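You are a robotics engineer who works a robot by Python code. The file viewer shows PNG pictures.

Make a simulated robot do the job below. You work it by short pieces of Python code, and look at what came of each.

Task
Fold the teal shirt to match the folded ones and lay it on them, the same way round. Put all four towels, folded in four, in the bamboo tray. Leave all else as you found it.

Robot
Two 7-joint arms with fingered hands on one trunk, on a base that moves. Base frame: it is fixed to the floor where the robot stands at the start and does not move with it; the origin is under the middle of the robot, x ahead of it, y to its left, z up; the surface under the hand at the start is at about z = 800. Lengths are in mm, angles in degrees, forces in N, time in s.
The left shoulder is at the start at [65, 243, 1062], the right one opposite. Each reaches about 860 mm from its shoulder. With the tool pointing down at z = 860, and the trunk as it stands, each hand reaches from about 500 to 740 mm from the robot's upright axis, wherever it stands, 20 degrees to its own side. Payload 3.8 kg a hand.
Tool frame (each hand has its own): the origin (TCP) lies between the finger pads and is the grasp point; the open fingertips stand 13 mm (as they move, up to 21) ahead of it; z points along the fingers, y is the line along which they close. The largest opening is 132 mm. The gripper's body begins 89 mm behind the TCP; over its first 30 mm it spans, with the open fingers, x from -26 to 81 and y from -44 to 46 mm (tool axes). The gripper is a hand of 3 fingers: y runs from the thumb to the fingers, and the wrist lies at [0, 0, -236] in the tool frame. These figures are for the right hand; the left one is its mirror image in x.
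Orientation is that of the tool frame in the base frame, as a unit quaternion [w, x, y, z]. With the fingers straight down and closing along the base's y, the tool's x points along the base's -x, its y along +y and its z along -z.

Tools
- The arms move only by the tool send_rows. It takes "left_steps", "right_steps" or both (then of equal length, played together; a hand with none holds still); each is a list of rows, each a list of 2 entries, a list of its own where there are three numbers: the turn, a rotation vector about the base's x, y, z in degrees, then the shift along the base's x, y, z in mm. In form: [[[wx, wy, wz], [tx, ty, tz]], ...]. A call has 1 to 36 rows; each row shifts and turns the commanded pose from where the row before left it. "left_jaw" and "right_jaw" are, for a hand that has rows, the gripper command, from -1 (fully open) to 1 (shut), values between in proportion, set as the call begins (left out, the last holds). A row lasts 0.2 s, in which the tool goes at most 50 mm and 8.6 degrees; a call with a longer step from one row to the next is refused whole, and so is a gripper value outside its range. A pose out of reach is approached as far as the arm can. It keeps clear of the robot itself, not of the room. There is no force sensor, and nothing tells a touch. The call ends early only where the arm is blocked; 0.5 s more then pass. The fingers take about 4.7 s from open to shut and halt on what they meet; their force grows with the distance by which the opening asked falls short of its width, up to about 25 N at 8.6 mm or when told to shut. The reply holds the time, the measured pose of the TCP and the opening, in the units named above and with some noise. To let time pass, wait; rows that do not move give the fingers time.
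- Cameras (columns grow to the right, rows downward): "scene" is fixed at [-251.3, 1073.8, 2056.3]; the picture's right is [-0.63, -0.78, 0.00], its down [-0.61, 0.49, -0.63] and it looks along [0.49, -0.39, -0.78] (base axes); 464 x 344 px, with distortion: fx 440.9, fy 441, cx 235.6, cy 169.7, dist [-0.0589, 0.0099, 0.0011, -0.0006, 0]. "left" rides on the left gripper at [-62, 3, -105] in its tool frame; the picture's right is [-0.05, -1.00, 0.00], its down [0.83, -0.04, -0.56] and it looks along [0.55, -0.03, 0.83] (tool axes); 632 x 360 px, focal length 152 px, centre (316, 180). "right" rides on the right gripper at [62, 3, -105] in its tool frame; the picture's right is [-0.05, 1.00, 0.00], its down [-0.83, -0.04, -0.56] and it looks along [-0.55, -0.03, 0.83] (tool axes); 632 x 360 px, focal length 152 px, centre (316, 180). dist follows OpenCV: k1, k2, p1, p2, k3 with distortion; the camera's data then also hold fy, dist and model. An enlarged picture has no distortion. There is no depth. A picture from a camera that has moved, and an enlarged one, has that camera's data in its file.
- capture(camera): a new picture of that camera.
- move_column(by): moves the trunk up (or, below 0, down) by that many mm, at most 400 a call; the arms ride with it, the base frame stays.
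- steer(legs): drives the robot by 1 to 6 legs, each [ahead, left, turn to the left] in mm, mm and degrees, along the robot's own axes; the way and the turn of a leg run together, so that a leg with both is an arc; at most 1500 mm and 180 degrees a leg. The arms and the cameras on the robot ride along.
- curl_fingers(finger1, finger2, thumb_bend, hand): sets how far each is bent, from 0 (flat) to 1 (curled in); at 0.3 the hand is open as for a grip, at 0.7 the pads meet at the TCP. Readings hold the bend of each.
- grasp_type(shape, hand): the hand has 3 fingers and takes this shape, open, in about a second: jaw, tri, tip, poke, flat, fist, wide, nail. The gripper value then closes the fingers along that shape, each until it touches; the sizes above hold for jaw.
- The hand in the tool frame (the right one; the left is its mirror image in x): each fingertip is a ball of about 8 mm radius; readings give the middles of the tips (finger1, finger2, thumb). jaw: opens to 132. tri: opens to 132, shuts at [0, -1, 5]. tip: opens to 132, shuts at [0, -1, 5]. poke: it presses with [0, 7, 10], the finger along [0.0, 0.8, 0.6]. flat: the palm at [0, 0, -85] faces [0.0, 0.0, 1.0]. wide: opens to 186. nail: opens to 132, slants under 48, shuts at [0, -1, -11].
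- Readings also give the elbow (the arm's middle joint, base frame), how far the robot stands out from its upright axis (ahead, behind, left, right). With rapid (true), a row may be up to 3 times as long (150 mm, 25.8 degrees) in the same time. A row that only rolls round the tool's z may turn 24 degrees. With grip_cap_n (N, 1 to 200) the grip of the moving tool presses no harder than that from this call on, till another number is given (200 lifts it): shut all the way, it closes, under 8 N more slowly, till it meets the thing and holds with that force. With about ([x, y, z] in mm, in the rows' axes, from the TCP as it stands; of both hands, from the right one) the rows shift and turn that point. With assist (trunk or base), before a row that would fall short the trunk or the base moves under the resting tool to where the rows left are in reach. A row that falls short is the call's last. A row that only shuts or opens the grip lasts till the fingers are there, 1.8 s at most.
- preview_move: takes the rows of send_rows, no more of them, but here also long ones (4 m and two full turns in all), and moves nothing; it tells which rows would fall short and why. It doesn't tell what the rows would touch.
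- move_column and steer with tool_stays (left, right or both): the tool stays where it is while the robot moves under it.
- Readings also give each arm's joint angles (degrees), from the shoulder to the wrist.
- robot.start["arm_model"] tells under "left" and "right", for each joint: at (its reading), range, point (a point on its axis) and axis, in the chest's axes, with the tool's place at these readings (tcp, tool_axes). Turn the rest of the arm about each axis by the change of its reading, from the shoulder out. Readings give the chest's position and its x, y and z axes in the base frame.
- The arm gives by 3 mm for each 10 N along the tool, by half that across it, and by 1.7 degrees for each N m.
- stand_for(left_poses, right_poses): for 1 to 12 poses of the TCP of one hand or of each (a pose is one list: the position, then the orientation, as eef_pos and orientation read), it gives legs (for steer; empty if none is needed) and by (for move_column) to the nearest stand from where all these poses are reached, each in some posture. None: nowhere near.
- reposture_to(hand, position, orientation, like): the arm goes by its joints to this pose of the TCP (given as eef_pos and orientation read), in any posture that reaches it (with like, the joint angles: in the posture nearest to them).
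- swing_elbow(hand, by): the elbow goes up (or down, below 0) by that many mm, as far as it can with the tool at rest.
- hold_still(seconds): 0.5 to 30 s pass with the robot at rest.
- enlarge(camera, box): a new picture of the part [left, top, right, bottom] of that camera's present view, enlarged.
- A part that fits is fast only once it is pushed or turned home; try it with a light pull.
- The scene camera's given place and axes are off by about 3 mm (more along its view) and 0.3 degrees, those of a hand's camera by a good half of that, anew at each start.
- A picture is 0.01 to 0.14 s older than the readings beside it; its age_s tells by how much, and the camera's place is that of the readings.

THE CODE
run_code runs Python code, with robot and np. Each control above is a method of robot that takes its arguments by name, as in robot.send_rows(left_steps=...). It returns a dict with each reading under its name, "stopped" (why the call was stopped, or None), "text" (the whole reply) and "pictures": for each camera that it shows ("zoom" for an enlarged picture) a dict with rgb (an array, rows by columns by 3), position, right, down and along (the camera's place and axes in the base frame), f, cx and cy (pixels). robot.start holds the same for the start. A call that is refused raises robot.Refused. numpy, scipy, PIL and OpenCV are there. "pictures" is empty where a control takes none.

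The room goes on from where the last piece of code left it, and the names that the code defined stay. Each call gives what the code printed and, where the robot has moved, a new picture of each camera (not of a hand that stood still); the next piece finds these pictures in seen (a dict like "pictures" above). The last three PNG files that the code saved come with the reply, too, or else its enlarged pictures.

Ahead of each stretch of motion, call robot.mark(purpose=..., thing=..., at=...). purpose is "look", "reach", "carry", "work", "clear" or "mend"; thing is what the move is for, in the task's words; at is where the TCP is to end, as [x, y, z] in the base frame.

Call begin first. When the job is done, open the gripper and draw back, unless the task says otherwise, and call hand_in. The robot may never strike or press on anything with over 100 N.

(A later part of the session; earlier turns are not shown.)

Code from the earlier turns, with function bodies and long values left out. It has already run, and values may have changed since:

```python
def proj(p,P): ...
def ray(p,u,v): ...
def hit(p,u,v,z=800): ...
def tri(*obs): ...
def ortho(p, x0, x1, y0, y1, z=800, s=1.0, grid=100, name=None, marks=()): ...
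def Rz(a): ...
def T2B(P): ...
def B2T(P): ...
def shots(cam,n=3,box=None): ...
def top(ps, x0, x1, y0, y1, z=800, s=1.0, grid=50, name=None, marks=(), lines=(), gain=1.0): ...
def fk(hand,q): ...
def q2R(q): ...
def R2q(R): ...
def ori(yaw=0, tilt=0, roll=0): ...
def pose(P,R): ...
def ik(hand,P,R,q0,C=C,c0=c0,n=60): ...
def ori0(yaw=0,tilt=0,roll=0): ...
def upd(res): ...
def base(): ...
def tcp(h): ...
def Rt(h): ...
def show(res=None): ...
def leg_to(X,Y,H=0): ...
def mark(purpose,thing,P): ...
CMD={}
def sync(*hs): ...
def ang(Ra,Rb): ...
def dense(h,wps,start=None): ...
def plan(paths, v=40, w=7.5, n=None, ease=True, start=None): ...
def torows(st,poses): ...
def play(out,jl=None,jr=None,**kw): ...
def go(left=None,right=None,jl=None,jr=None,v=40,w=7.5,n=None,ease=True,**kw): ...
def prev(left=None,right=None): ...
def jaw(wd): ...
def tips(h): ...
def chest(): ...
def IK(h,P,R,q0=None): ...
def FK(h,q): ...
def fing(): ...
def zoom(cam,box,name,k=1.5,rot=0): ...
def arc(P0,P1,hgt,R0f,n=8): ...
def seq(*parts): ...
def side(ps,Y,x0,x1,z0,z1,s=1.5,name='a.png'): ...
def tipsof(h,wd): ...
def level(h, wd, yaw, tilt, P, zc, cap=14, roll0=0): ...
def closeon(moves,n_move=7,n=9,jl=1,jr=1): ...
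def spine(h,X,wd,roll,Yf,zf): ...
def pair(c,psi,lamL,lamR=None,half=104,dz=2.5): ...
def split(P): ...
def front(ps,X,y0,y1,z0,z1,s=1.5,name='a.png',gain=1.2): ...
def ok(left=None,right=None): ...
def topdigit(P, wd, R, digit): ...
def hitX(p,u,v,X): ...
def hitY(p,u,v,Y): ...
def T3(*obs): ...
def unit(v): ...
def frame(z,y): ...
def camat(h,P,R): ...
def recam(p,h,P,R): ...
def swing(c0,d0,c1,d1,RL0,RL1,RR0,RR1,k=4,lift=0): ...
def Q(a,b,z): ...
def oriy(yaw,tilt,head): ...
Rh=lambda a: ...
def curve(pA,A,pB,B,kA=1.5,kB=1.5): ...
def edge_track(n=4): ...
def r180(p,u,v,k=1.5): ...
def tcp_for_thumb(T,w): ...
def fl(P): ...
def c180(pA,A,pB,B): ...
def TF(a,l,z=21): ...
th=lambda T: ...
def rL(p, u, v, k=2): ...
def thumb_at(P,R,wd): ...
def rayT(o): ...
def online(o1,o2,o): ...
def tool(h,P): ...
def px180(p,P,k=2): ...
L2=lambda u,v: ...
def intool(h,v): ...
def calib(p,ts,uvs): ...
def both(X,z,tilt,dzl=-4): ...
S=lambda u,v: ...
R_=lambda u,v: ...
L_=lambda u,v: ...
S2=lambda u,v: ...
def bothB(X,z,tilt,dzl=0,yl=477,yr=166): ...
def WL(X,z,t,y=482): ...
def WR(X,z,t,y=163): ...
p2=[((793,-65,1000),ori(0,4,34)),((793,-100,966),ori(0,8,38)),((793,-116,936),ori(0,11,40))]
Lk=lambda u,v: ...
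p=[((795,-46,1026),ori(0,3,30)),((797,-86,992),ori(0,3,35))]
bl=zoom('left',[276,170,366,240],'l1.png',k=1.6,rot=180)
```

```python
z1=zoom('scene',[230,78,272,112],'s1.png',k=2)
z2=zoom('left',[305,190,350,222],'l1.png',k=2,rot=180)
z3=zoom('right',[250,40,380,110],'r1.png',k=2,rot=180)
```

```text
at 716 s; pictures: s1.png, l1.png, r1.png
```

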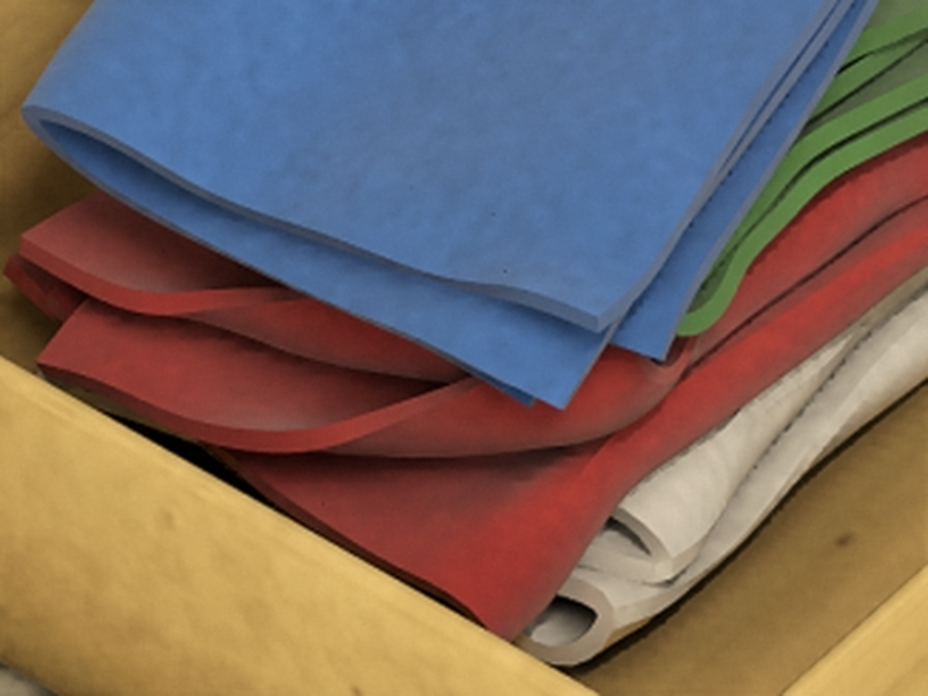

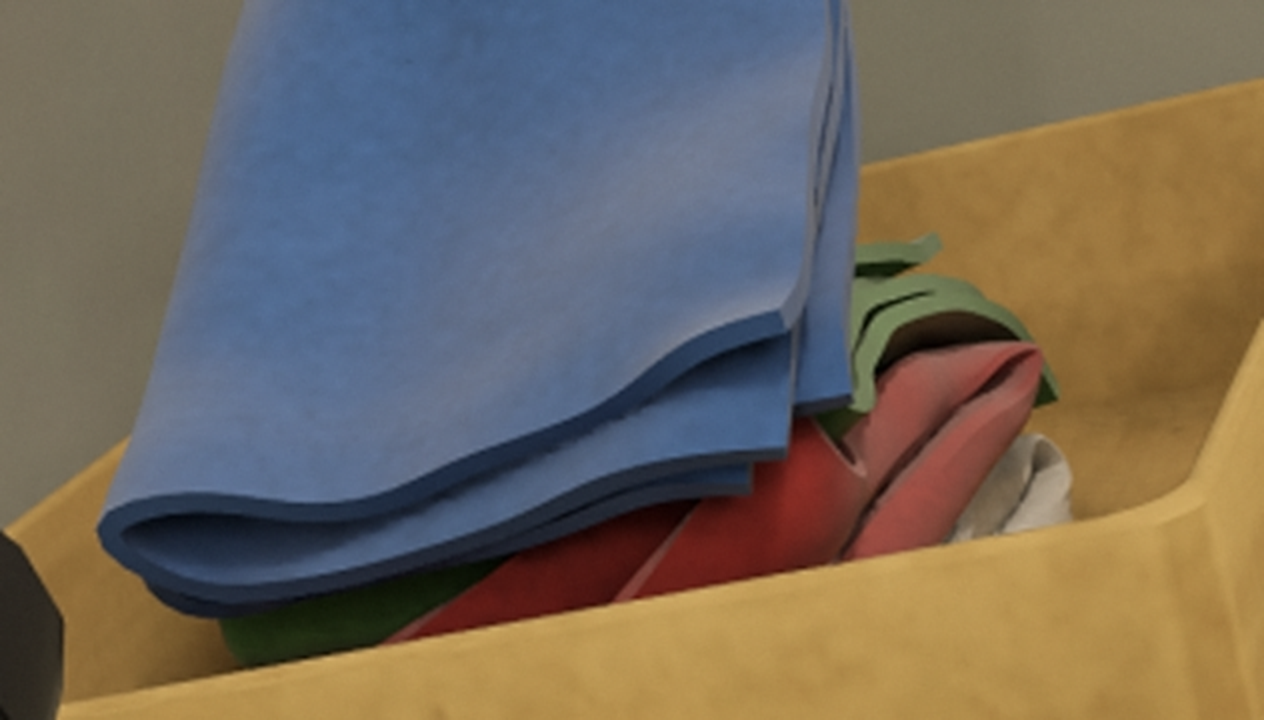

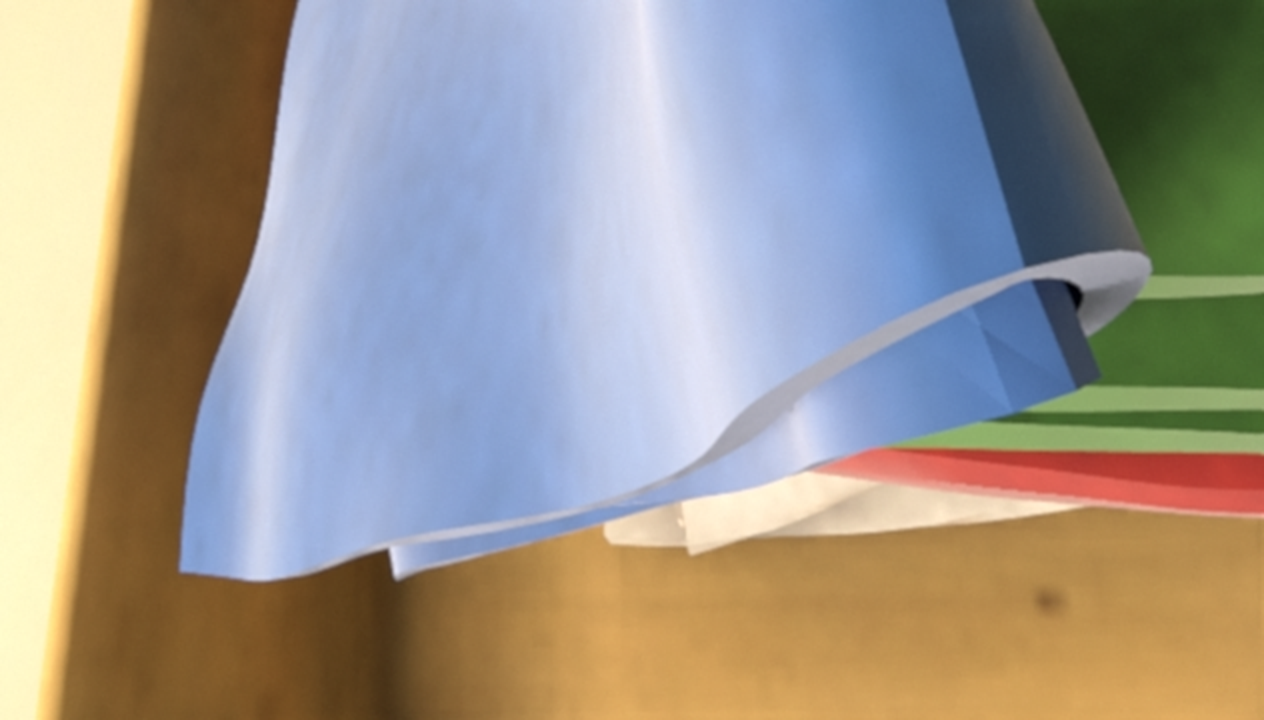

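```python
A=lambda u,v:(z1,u/2,v/2);B=lambda u,v:r180(z2,u,v,2);C=lambda u,v:r180(z3,u,v,2)
print('top',T3(A(600,325),B(783,320)),T3(B(783,320),C(180,572)))
print('2nd',T3(A(563,408),B(785,455)))
print('3rd',T3(A(533,405),B(750,490)))
print('low',T3(A(665,358),B(850,400)),T3(B(850,400),C(395,578)))
print('green spine near bottom',T3(A(688,330),B(862,408)))
print('far tube',T3(A(25,110),B(100,525)))
print('red kink',T3(A(665,365),B(858,470)))
```

```text
top (array([728.5,  37.9, 904.7]), array([4., 4.])) (array([720.2,  50.6, 906.3]), array([0.3, 0.3]))
2nd (array([734.4,  40.5, 882.1]), array([4., 4.]))
3rd (array([743.2,  38.4, 876.5]), array([3.9, 3.9]))
low (array([727.2,  17.7, 883.3]), array([3.8, 3.8])) (array([718.2,  32.3, 885.6]), array([0.7, 0.7]))
green spine near bottom (array([730.8,   3.9, 878.1]), array([4.9, 4.9]))
far tube (array([860.1,  51.7, 897.7]), array([3.5, 3.5]))
red kink (array([734.9,   4.7, 867.1]), array([5.1, 5.1]))
at 716 s; pictures: none, as the robot has not moved
```

```python
p=[((797,-58,1028),ori(0,4,36)),((797,-42,1052),ori(0,5,37))]
mark('mend','blue towel',p[-1][0])
if ok(right=p): go(right=p,v=14)
z1=zoom('scene',[225,68,277,112],'s1.png',k=2)
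z2=zoom('left',[298,188,356,228],'l1.png',k=2,rot=180)
z3=zoom('right',[220,40,420,190],'r1.png',k=2,rot=180)
```

```text
rows 8 err {'right': [0.3, 2.2, -0.1, np.float64(0.2)]} w 41.2 2.8 stopped None
at 719 s; pictures: scene, right, s1.png, l1.png, r1.png
```

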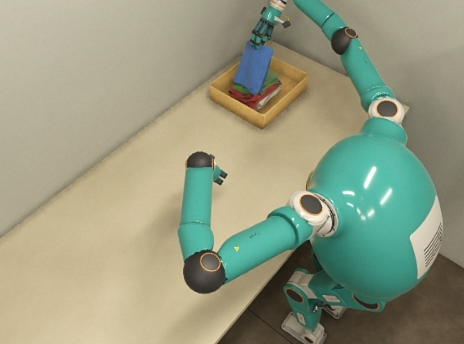

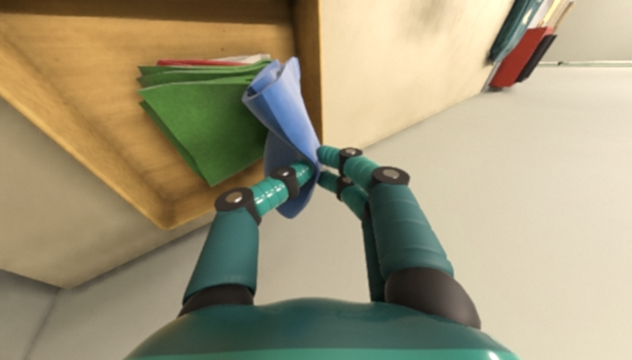

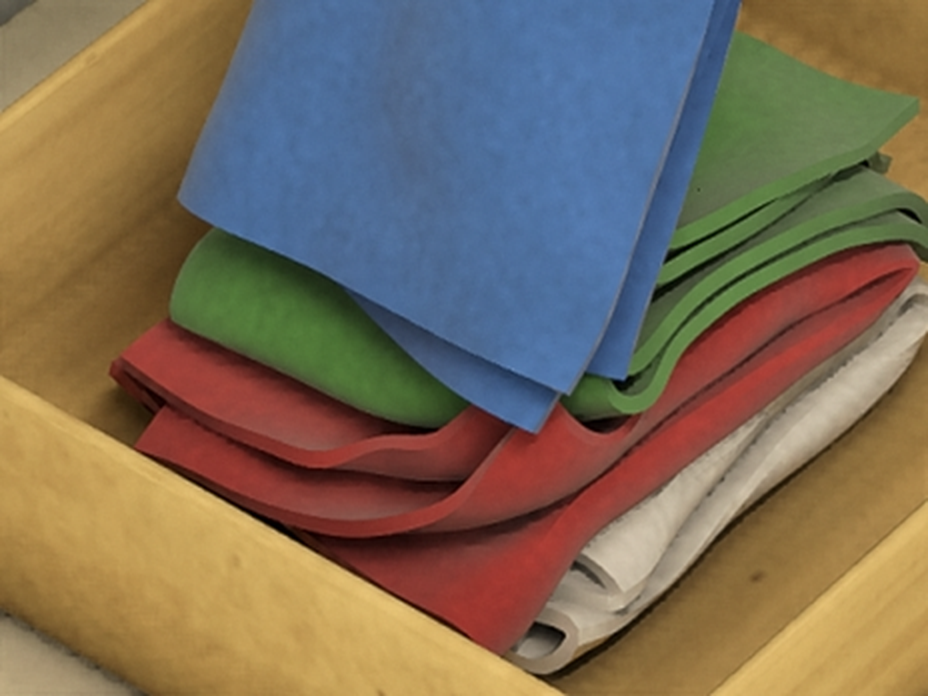

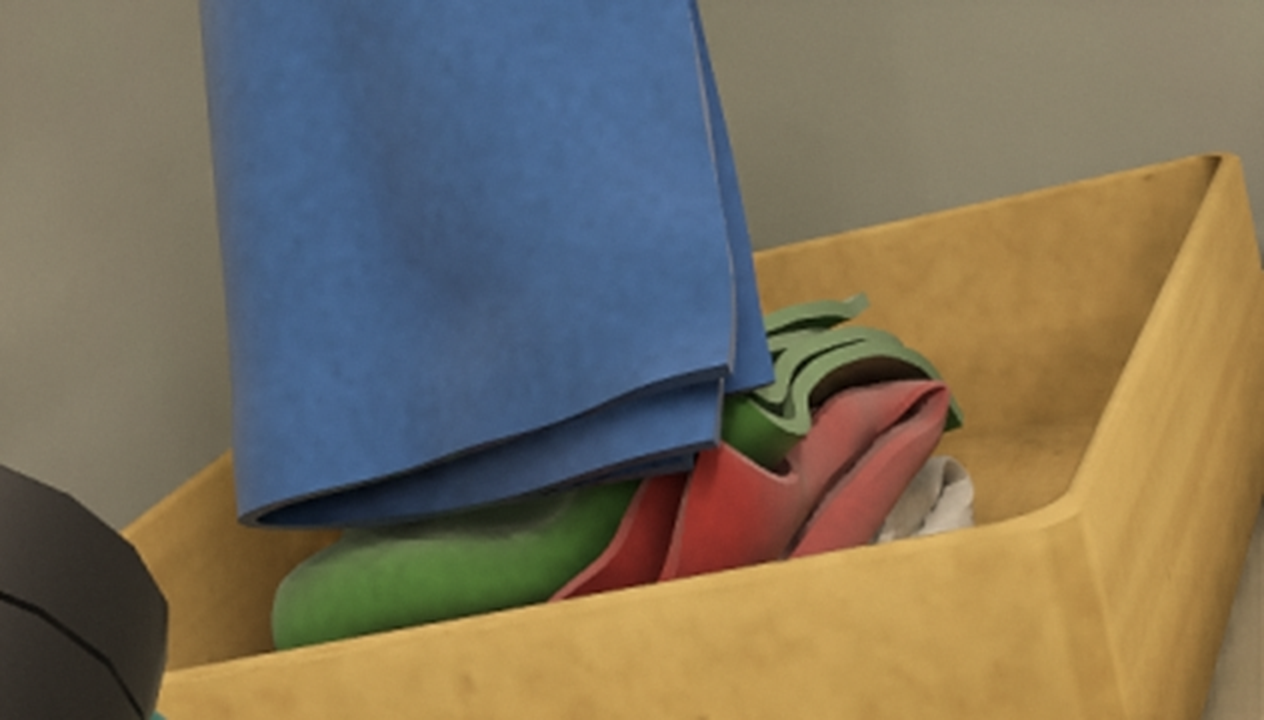

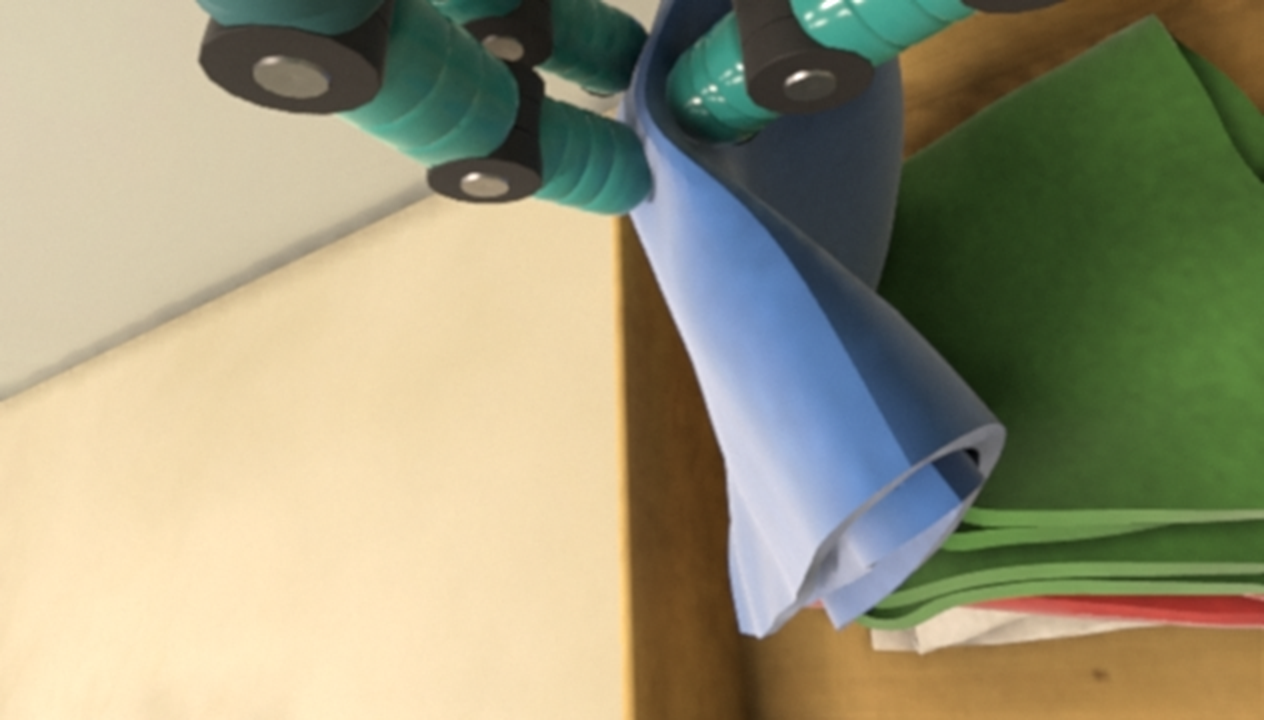

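```python
p=[((800,-22,1078),ori(0,8,38))]
if ok(right=p): go(right=p,v=12)
z1=zoom('scene',[225,62,281,112],'s1.png',k=2)
z2=zoom('left',[298,188,356,228],'l1.png',k=2,rot=180)
z3=zoom('right',[200,40,420,210],'r1.png',k=2,rot=180)
```

```text
rows 5 err {'right': [0.1, 2.1, 0.0, np.float64(0.3)]} w 41.2 2.8 stopped None
at 726 s; pictures: scene, right, s1.png, l1.png, r1.png
```

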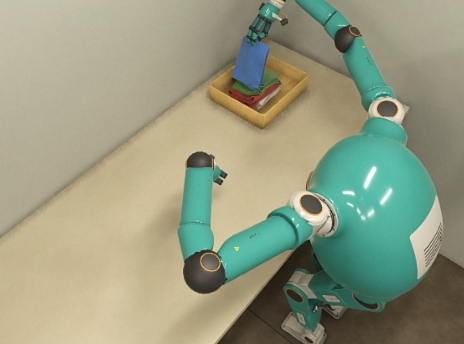

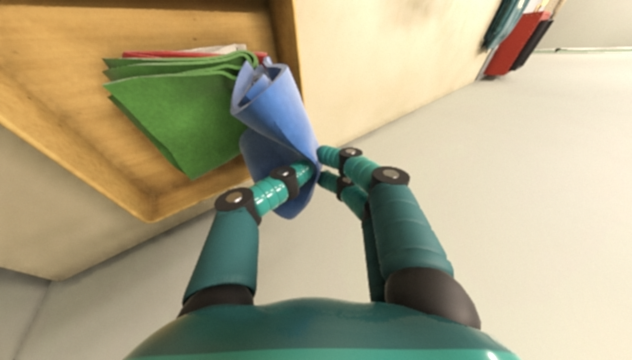

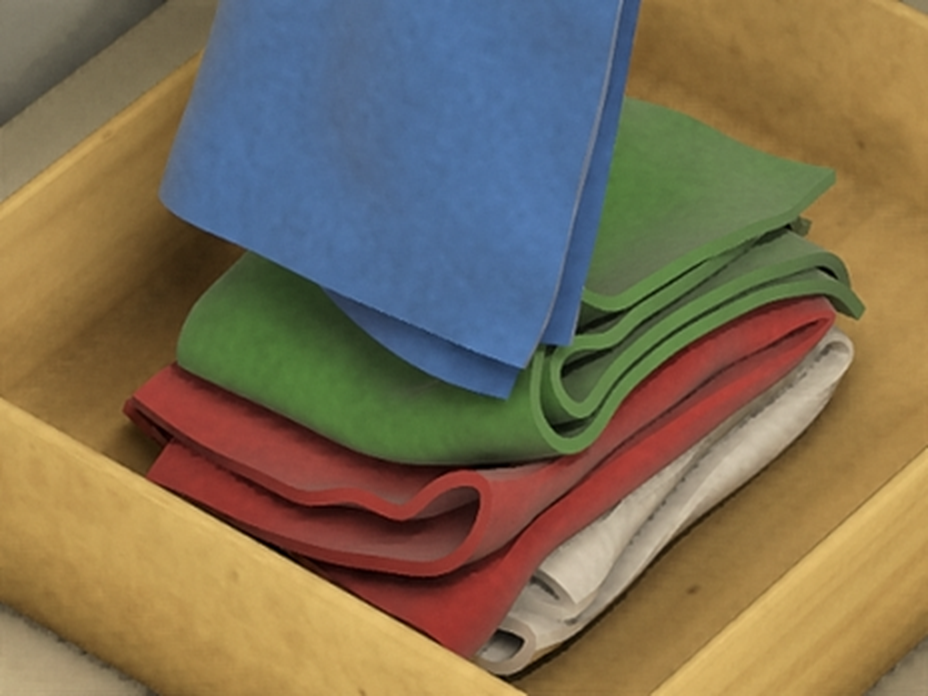

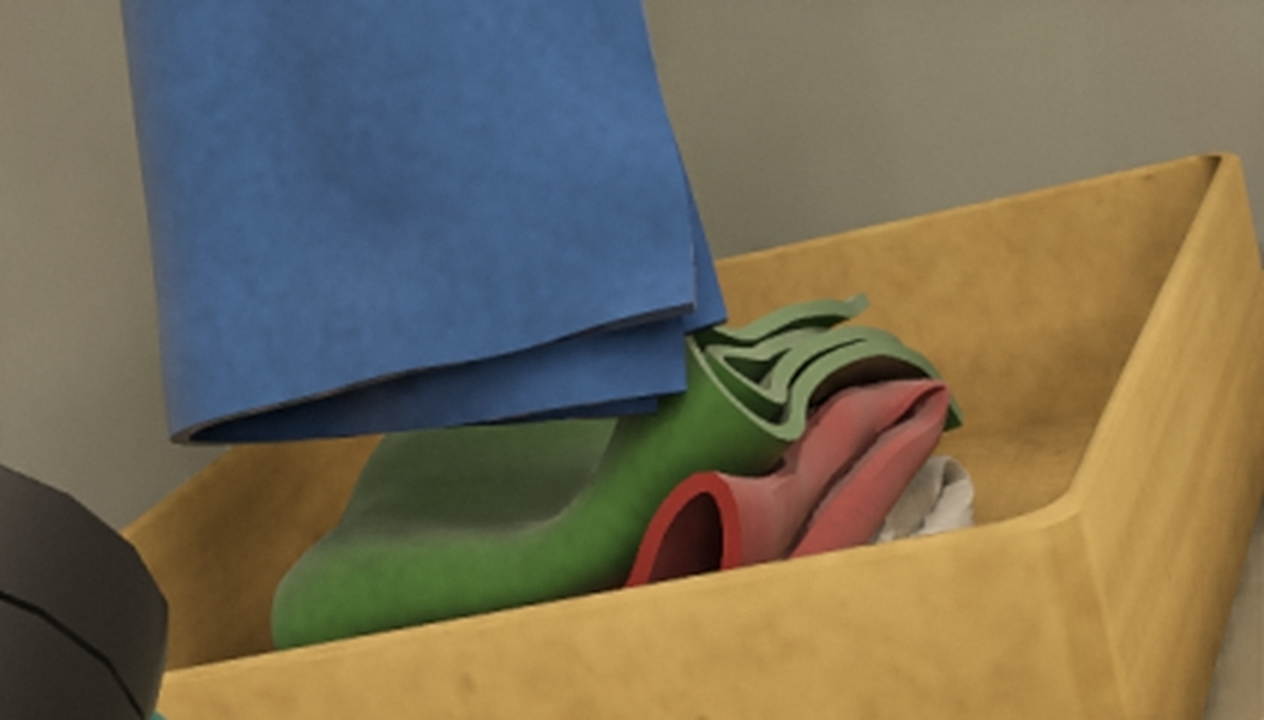

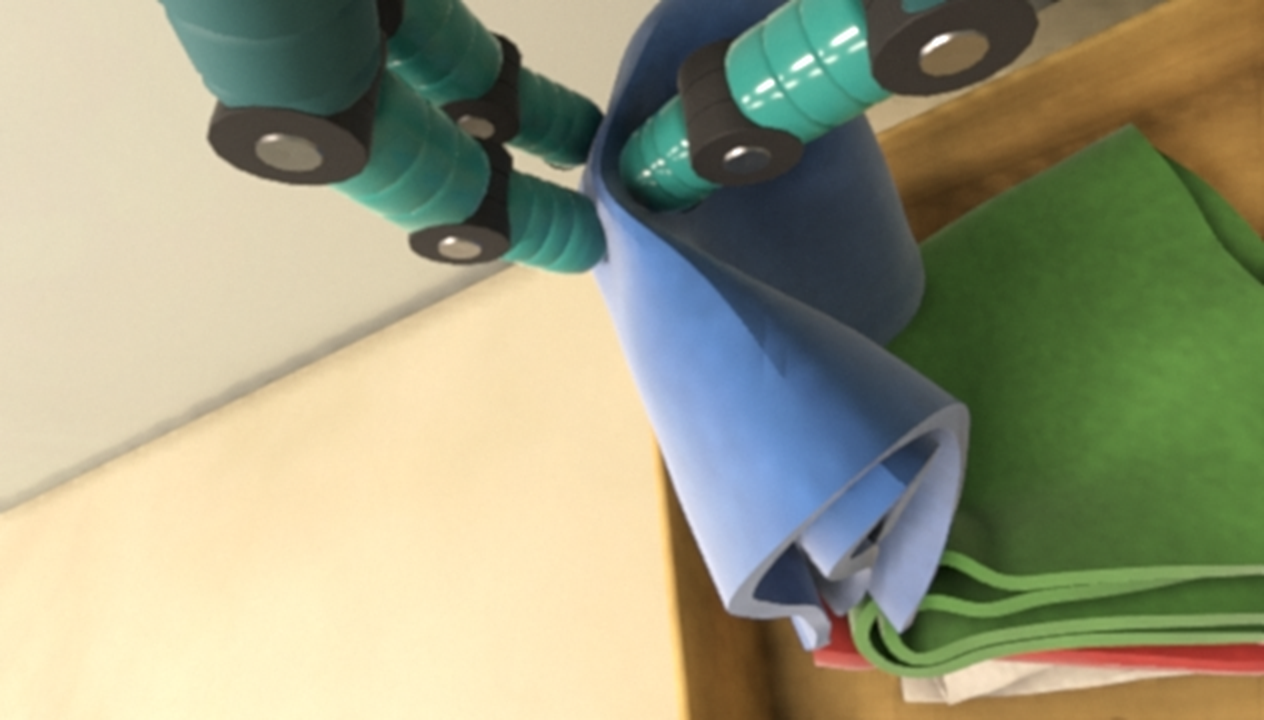

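```python
print('low near',T3(B(725,320),C(900,630)),T3(A(570,345),B(725,320),C(900,630)))
print('top near',T3(B(692,305),C(810,648)),T3(A(525,368),B(692,305),C(810,648)))
print('3rd',T3(B(655,408),C(845,612)))
print('upper far',T3(A(162,200),B(175,438)))
for z in (895,905,915,925): 
    P=B2T(hit(*C(922,290),z));Q=B2T(hit(*C(890,345),z));print('low far',P.round(0),Q.round(0))
print('green spine near outer',T3(B(690,340),C(852,622)),'bottom',T3(B(790,440),C(910,675)))
print('red mouth top',T3(A(470,475),B(705,475)),'red lower corner',B2T(hit(*C(815,662),843)).round(0))
print('green far spine',T3(A(178,350),B(273,615)))
print(tcp('right'))
```

```text
low near (array([735.5,   6.1, 906.4]), array([0.8, 0.8])) (array([738.3,   4.8, 909.8]), array([6.4, 3.9, 3.7]))
top near (array([733.1,  31.5, 916.7]), array([0.9, 0.9])) (array([735.8,  29.9, 919.8]), array([6. , 3.6, 3.7]))
3rd (array([745.7,  27.7, 895. ]), array([4.7, 4.7]))
upper far (array([870.2,  28.3, 913.7]), array([3.4, 3.4]))
low far [836. -36. 895.] [819. -17. 895.]
low far [831. -37. 905.] [816. -20. 905.]
low far [827. -39. 915.] [812. -22. 915.]
low far [823. -40. 925.] [808. -24. 925.]
green spine near outer (array([739.2,  20.3, 906.8]), array([1.5, 1.5])) bottom (array([725.4,  16. , 878.9]), array([1., 1.]))
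red mouth top (array([745.4,  39.3, 883.4]), array([5.7, 5.7])) red lower corner [730.  63. 843.]
green far spine (array([857.5,  37. , 869.8]), array([3.3, 3.3]))
[ 800.13017624  -19.94495089 1078.        ]
at 726 s; pictures: none, as the robot has not moved
```

```python
p=[((795,80,1085),ori(0,5,24)),((793,165,1062),ori(0,3,12)),((793,160,1036),ori(0,2,12)),((794,100,1031),ori(0,2,16)),((795,10,1022),ori(0,2,26)),((796,-32,1016),ori(0,2,30)),((797,-70,1003),ori(0,3,33)),((798,-99,984),ori(0,4,36))]
mark('mend','blue towel',p[-1][0])
if ok(right=p):
    play(seq(({'right':p[:3]},dict(v=30)),({'right':p[3:]},dict(v=18))))
z1=zoom('scene',[225,55,290,112],'s1.png',k=2)
z2=zoom('left',[298,188,356,228],'l1.png',k=2,rot=180)
z3=zoom('right',[180,35,420,210],'r1.png',k=2,rot=180)
```

```text
rows 27 err {'right': [0.2, 1.6, 0.0, np.float64(0.3)]} w 41.2 2.8 stopped None
at 733 s; pictures: scene, right, s1.png, l1.png, r1.png
```

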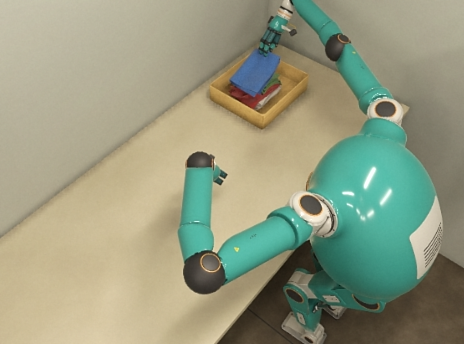

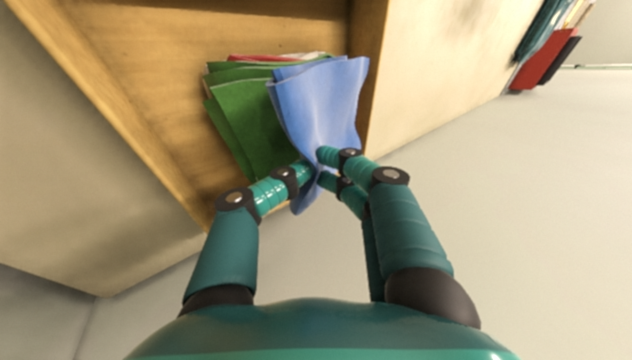

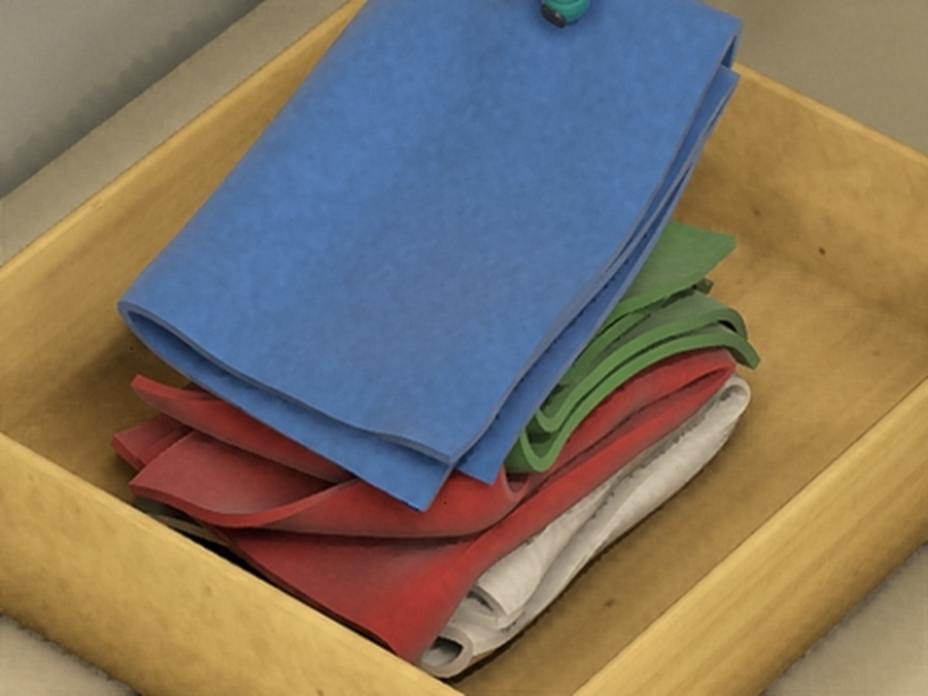

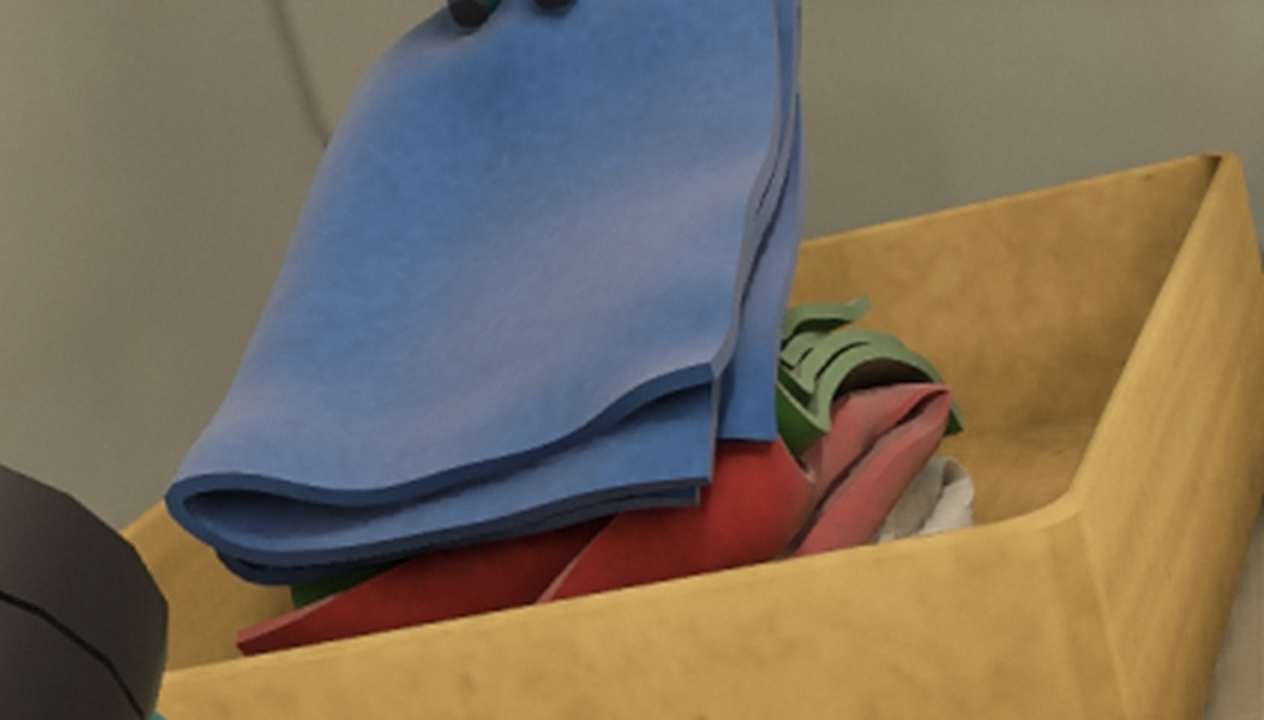

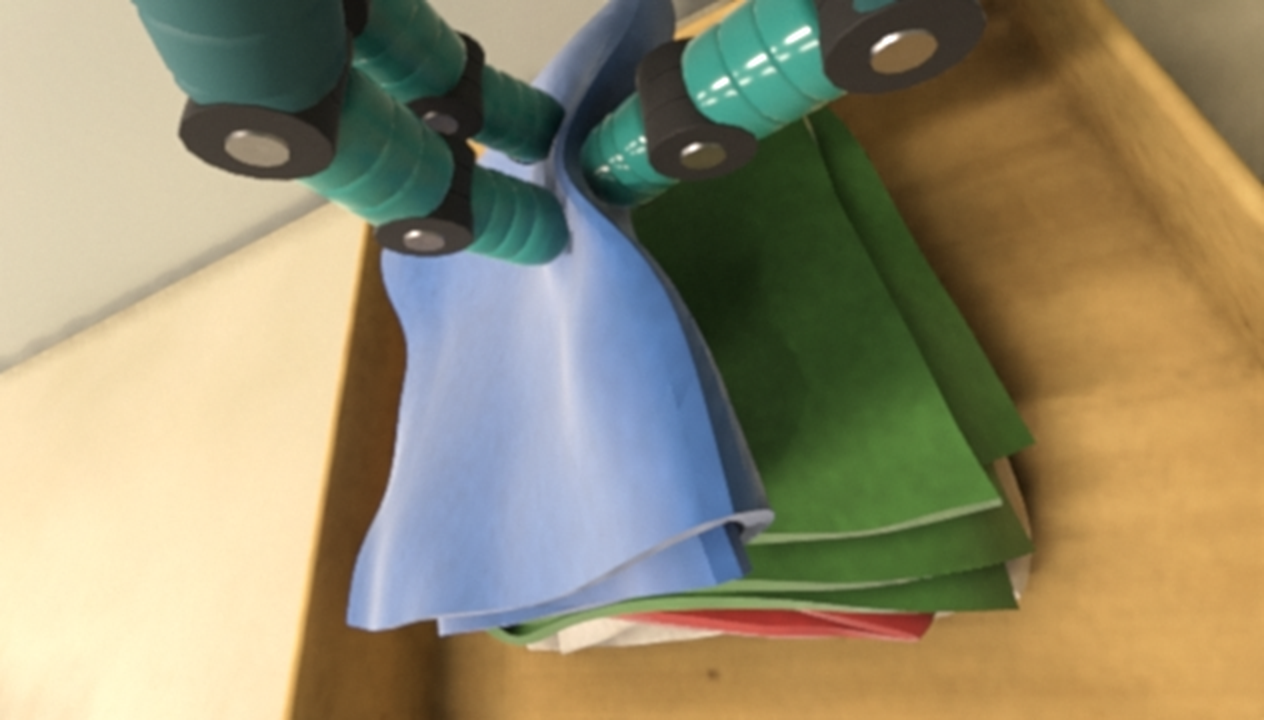

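```python
print('low near',T3(B(775,440),C(440,632)))
print('top near',T3(B(712,372),C(348,625)))
print('green near bottom',T3(B(825,430),C(515,645)),T3(A(540,470),B(825,430),C(515,645)))
print('upper far',T3(A(120,305),B(166,495)))
print('red far corner',T3(A(135,382),B(240,640)))
print('green top corner',T3(B(866,300),C(1000,502)),'green low corner',T3(B(962,432),C(1018,607)))
print('spine near',T3(A(740,25),C(772,520)))
```

```text
low near (array([725. ,  29.4, 883.1]), array([0.5, 0.5]))
top near (array([728.3,  47.4, 905.1]), array([0.5, 0.5]))
green near bottom (array([721. ,   4.3, 876.3]), array([0.6, 0.6])) (array([724.1,   0.9, 879.8]), array([6.6, 4.6, 3.5]))
upper far (array([870. ,  41.6, 904.1]), array([3.2, 3.2]))
red far corner (array([871.4,  32.3, 864. ]), array([3.5, 3.5]))
green top corner (array([ 742.8, -136.8,  872.3]), array([0.3, 0.3])) green low corner (array([ 723.3, -127.7,  832.6]), array([0.8, 0.8]))
spine near (array([ 739.8, -120.8,  983.4]), array([4.7, 4.7]))
at 733 s; pictures: none, as the robot has not moved
```

```python
p1=[((798,-70,1012),ori(0,4,35)),((798,-38,1058),ori(0,5,35)),((798,0,1088),ori(0,6,30)),((795,90,1085),ori(0,5,22)),((793,165,1058),ori(0,3,12))]
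p2=[((793,155,1020),ori(0,3,12)),((795,95,990),ori(0,3,24)),((796,45,962),ori(0,3,38)),((796,16,948),ori(0,3,46))]
RL=ori(180,25,-52)
pl=[((600,460,985),ori(110,22,-35)),((640,400,980),ori(135,23,-42)),((690,320,955),ori(160,24,-48)),((735,235,925),RL)]
print(ok(left=[CMD['left']]*5+pl,right=p1+p2))
mark('mend','blue towel',p2[-1][0])
go(right=p1,v=24)
z1=zoom('scene',[215,55,290,118],'s1.png',k=2)
z2=zoom('left',[298,188,356,228],'l1.png',k=2,rot=180)
z3=zoom('right',[60,35,360,210],'r1.png',k=2,rot=180)
```

```text
True
rows 16 err {'right': [0.5, 1.8, 0.5, np.float64(0.5)]} w 41.2 2.8 stopped None
at 738 s; pictures: scene, right, s1.png, l1.png, r1.png
```

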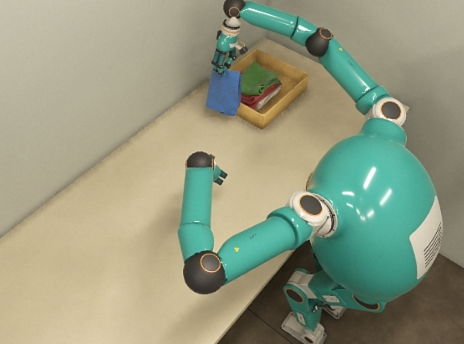

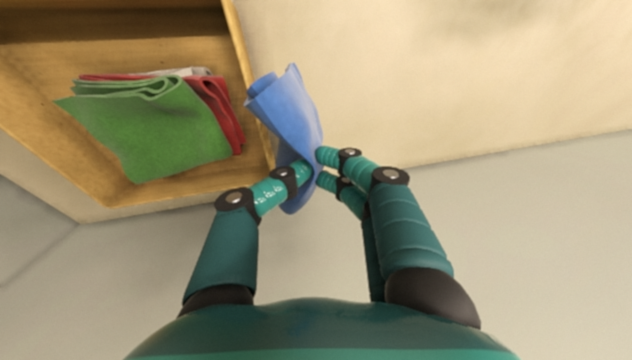

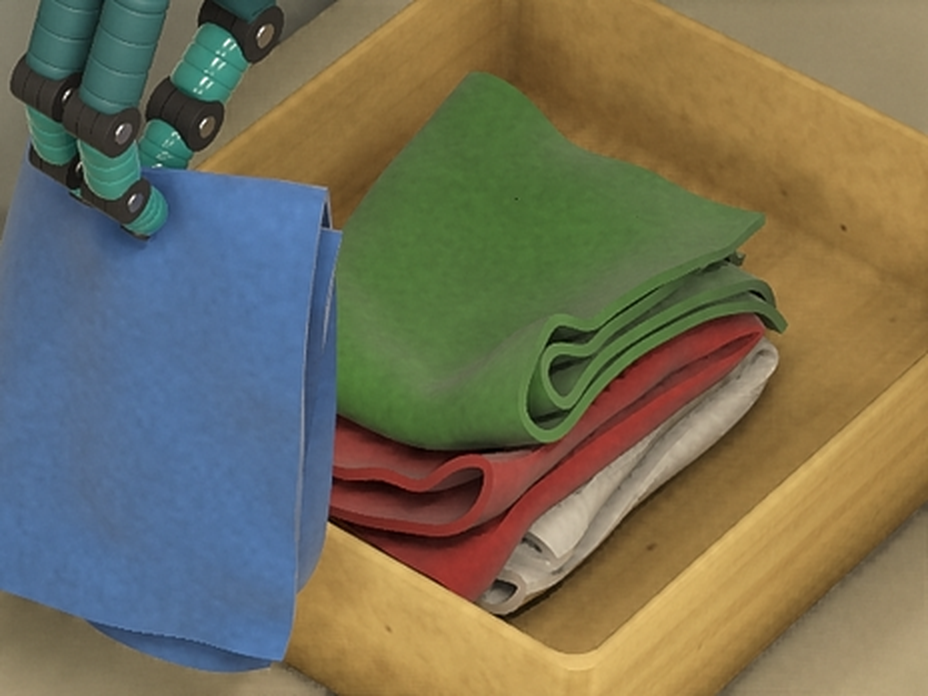

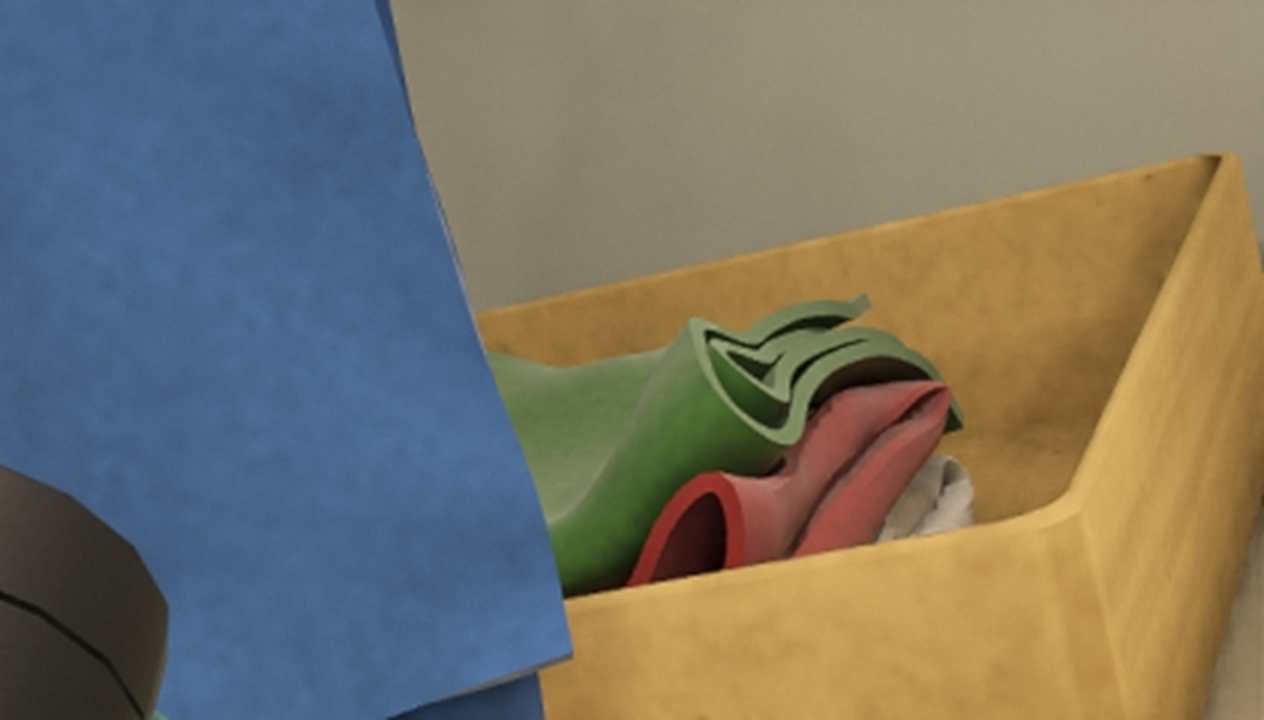

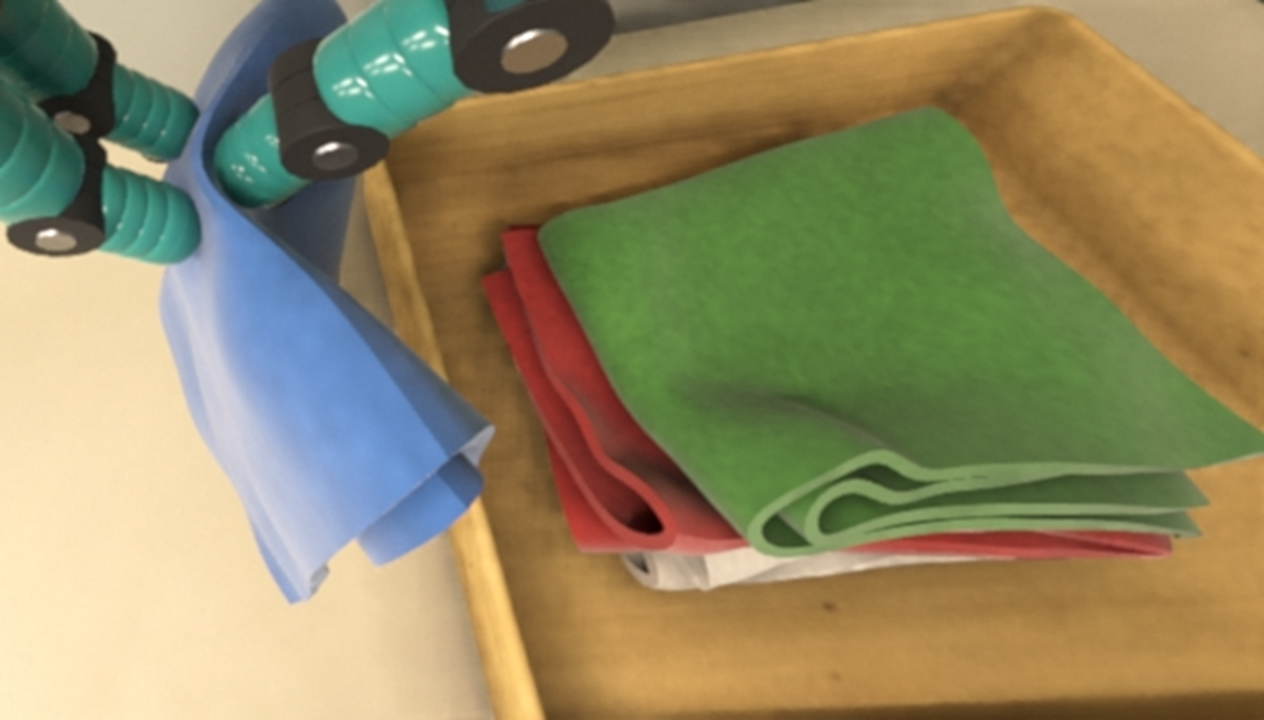

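```python
p2=[((793,155,1020),ori(0,3,12)),((795,95,992),ori(0,3,24)),((796,45,966),ori(0,3,38)),((796,16,955),ori(0,3,46))]
mark('mend','blue towel',(795,135,875))
go(left=pl,right=p2,jl=jaw(50),v=26)
show()
z1=zoom('scene',[195,55,290,135],'s1.png',k=2)
z2=zoom('left',[196,80,436,260],'l1.png',k=2,rot=180)
z3=zoom('right',[200,10,480,220],'r1.png',k=2,rot=180)
```

```text
rows 17 err {'left': [-0.3, -0.5, 0.0, np.float64(0.2)], 'right': [-0.3, 1.6, 0.3, np.float64(0.2)]} w 49.9 2.8 stopped None
t 741.9 base [145.1 281.5   0.5] stopped None chest [ 186.  278. 1074.] pitch 26.8
left [734.7 234.5 925. ] z [ 0.42 -0.71 -0.56] y [ 0.   -0.62  0.79] w 49.9 q [117.8, 59.5, -91.7, 106.5, 69.1, -21.4, 13.9] elb [ 512.  666. 1133.]
right [795.7  17.6 955.3] z [ 0.06  0.72 -0.69] y [0.   0.7  0.72] w 2.8 q [100.0, 67.3, -58.3, 51.7, 130.2, -86.5, -79.6] elb [ 485. -161. 1085.]
at 742 s; pictures: scene, right, left, s1.png, l1.png, r1.png
```

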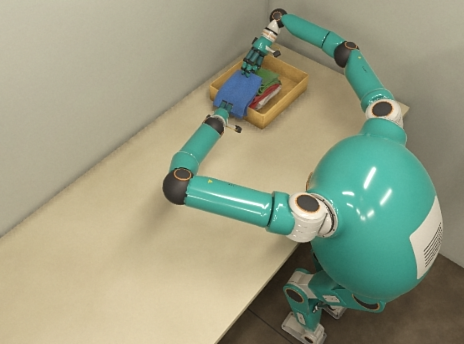

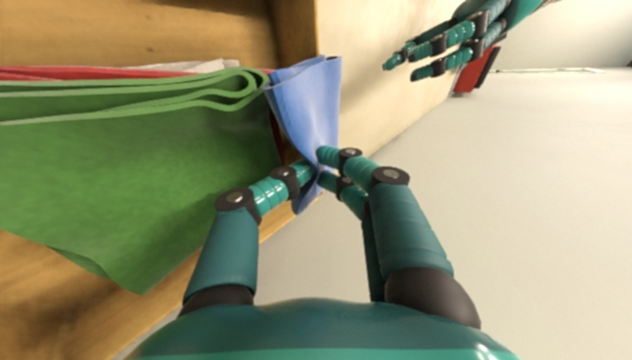

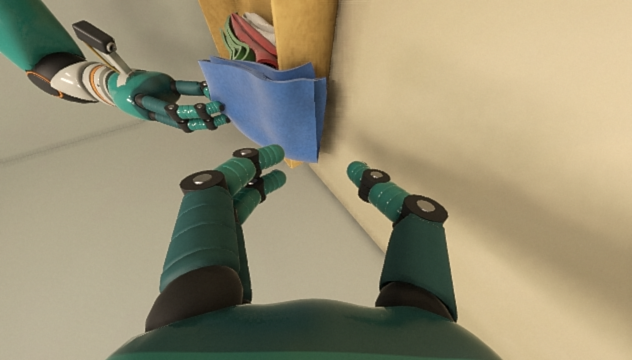

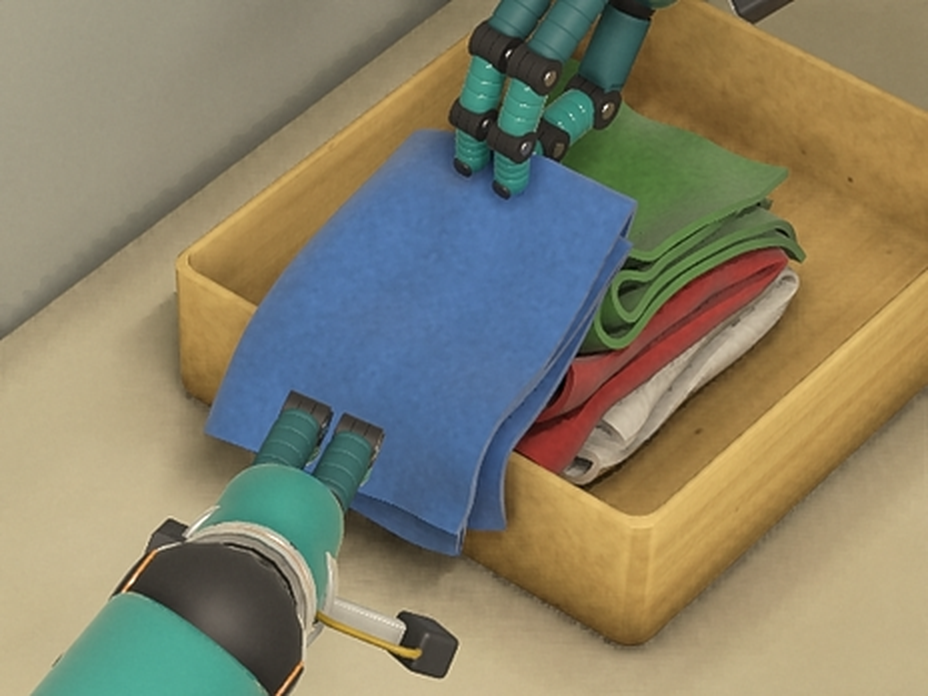

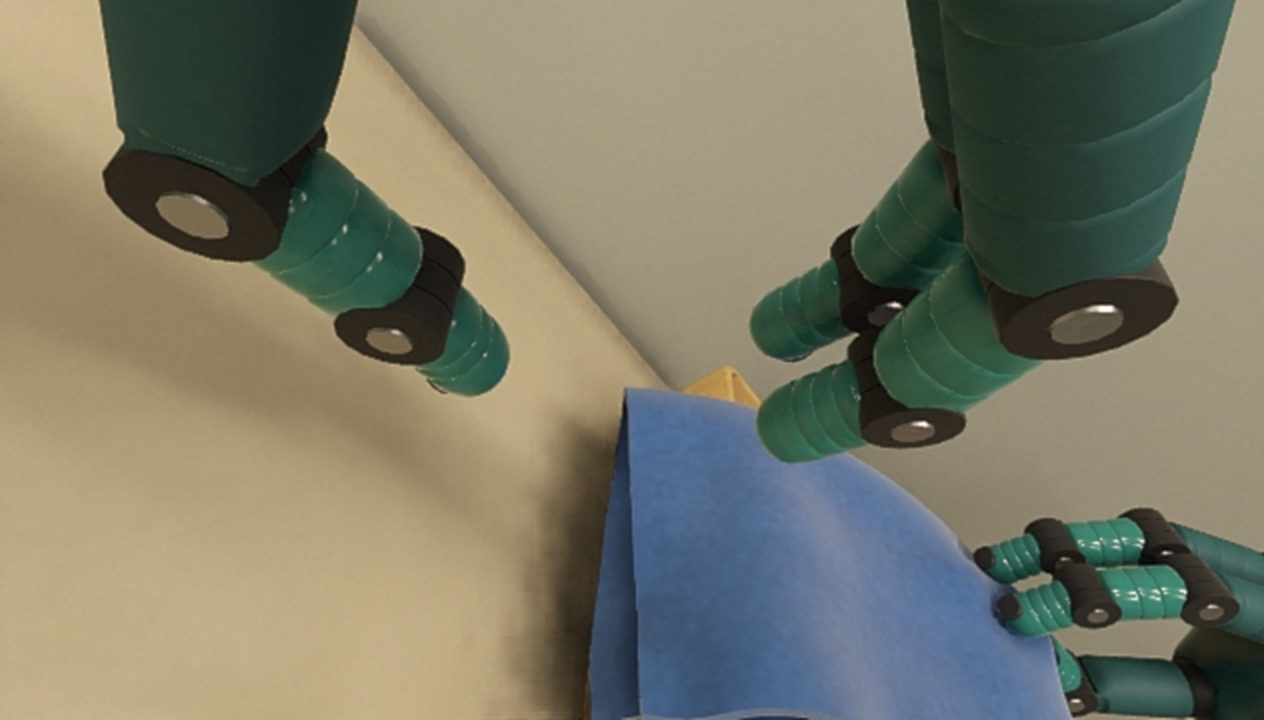

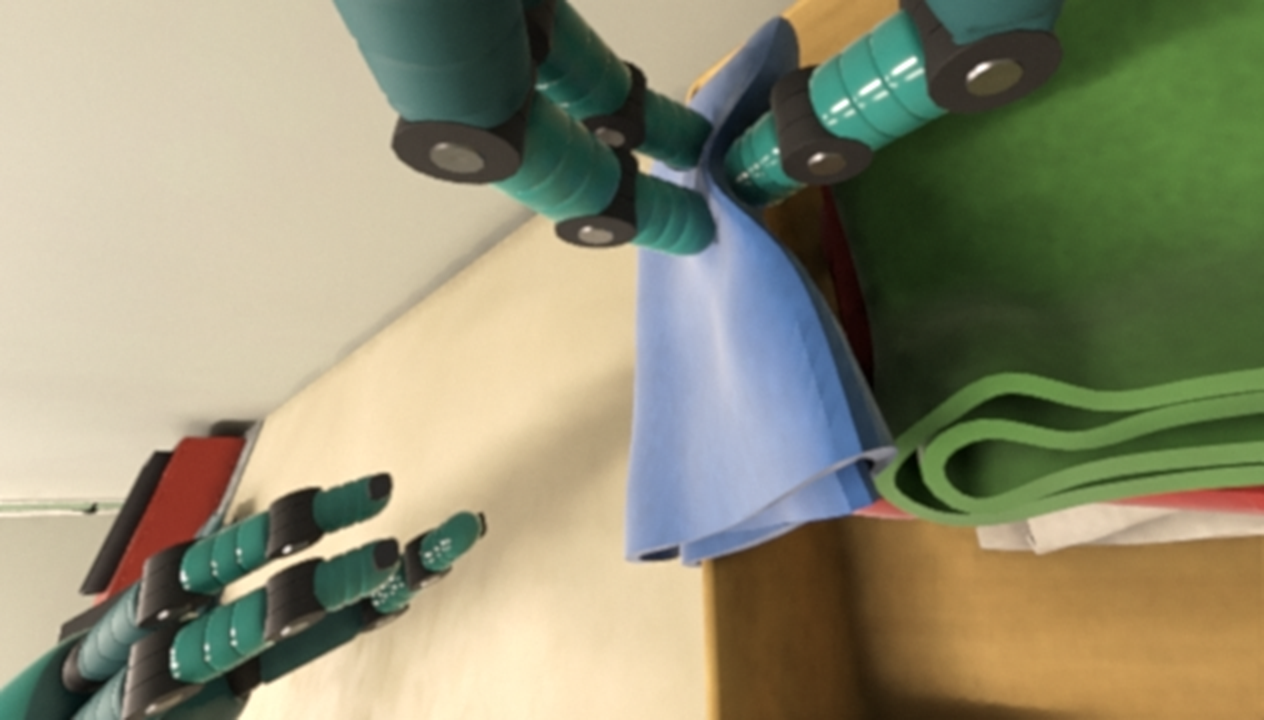

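```python
show()
```

```text
t 741.9 base [145.1 281.5   0.5] stopped None chest [ 186.  278. 1074.] pitch 26.8
left [734.7 234.5 925. ] z [ 0.42 -0.71 -0.56] y [ 0.   -0.62  0.79] w 49.9 q [117.8, 59.5, -91.7, 106.5, 69.1, -21.4, 13.9] elb [ 512.  666. 1133.]
right [795.7  17.6 955.3] z [ 0.06  0.72 -0.69] y [0.   0.7  0.72] w 2.8 q [100.0, 67.3, -58.3, 51.7, 130.2, -86.5, -79.6] elb [ 485. -161. 1085.]
at 742 s; pictures: none, as the robot has not moved
```

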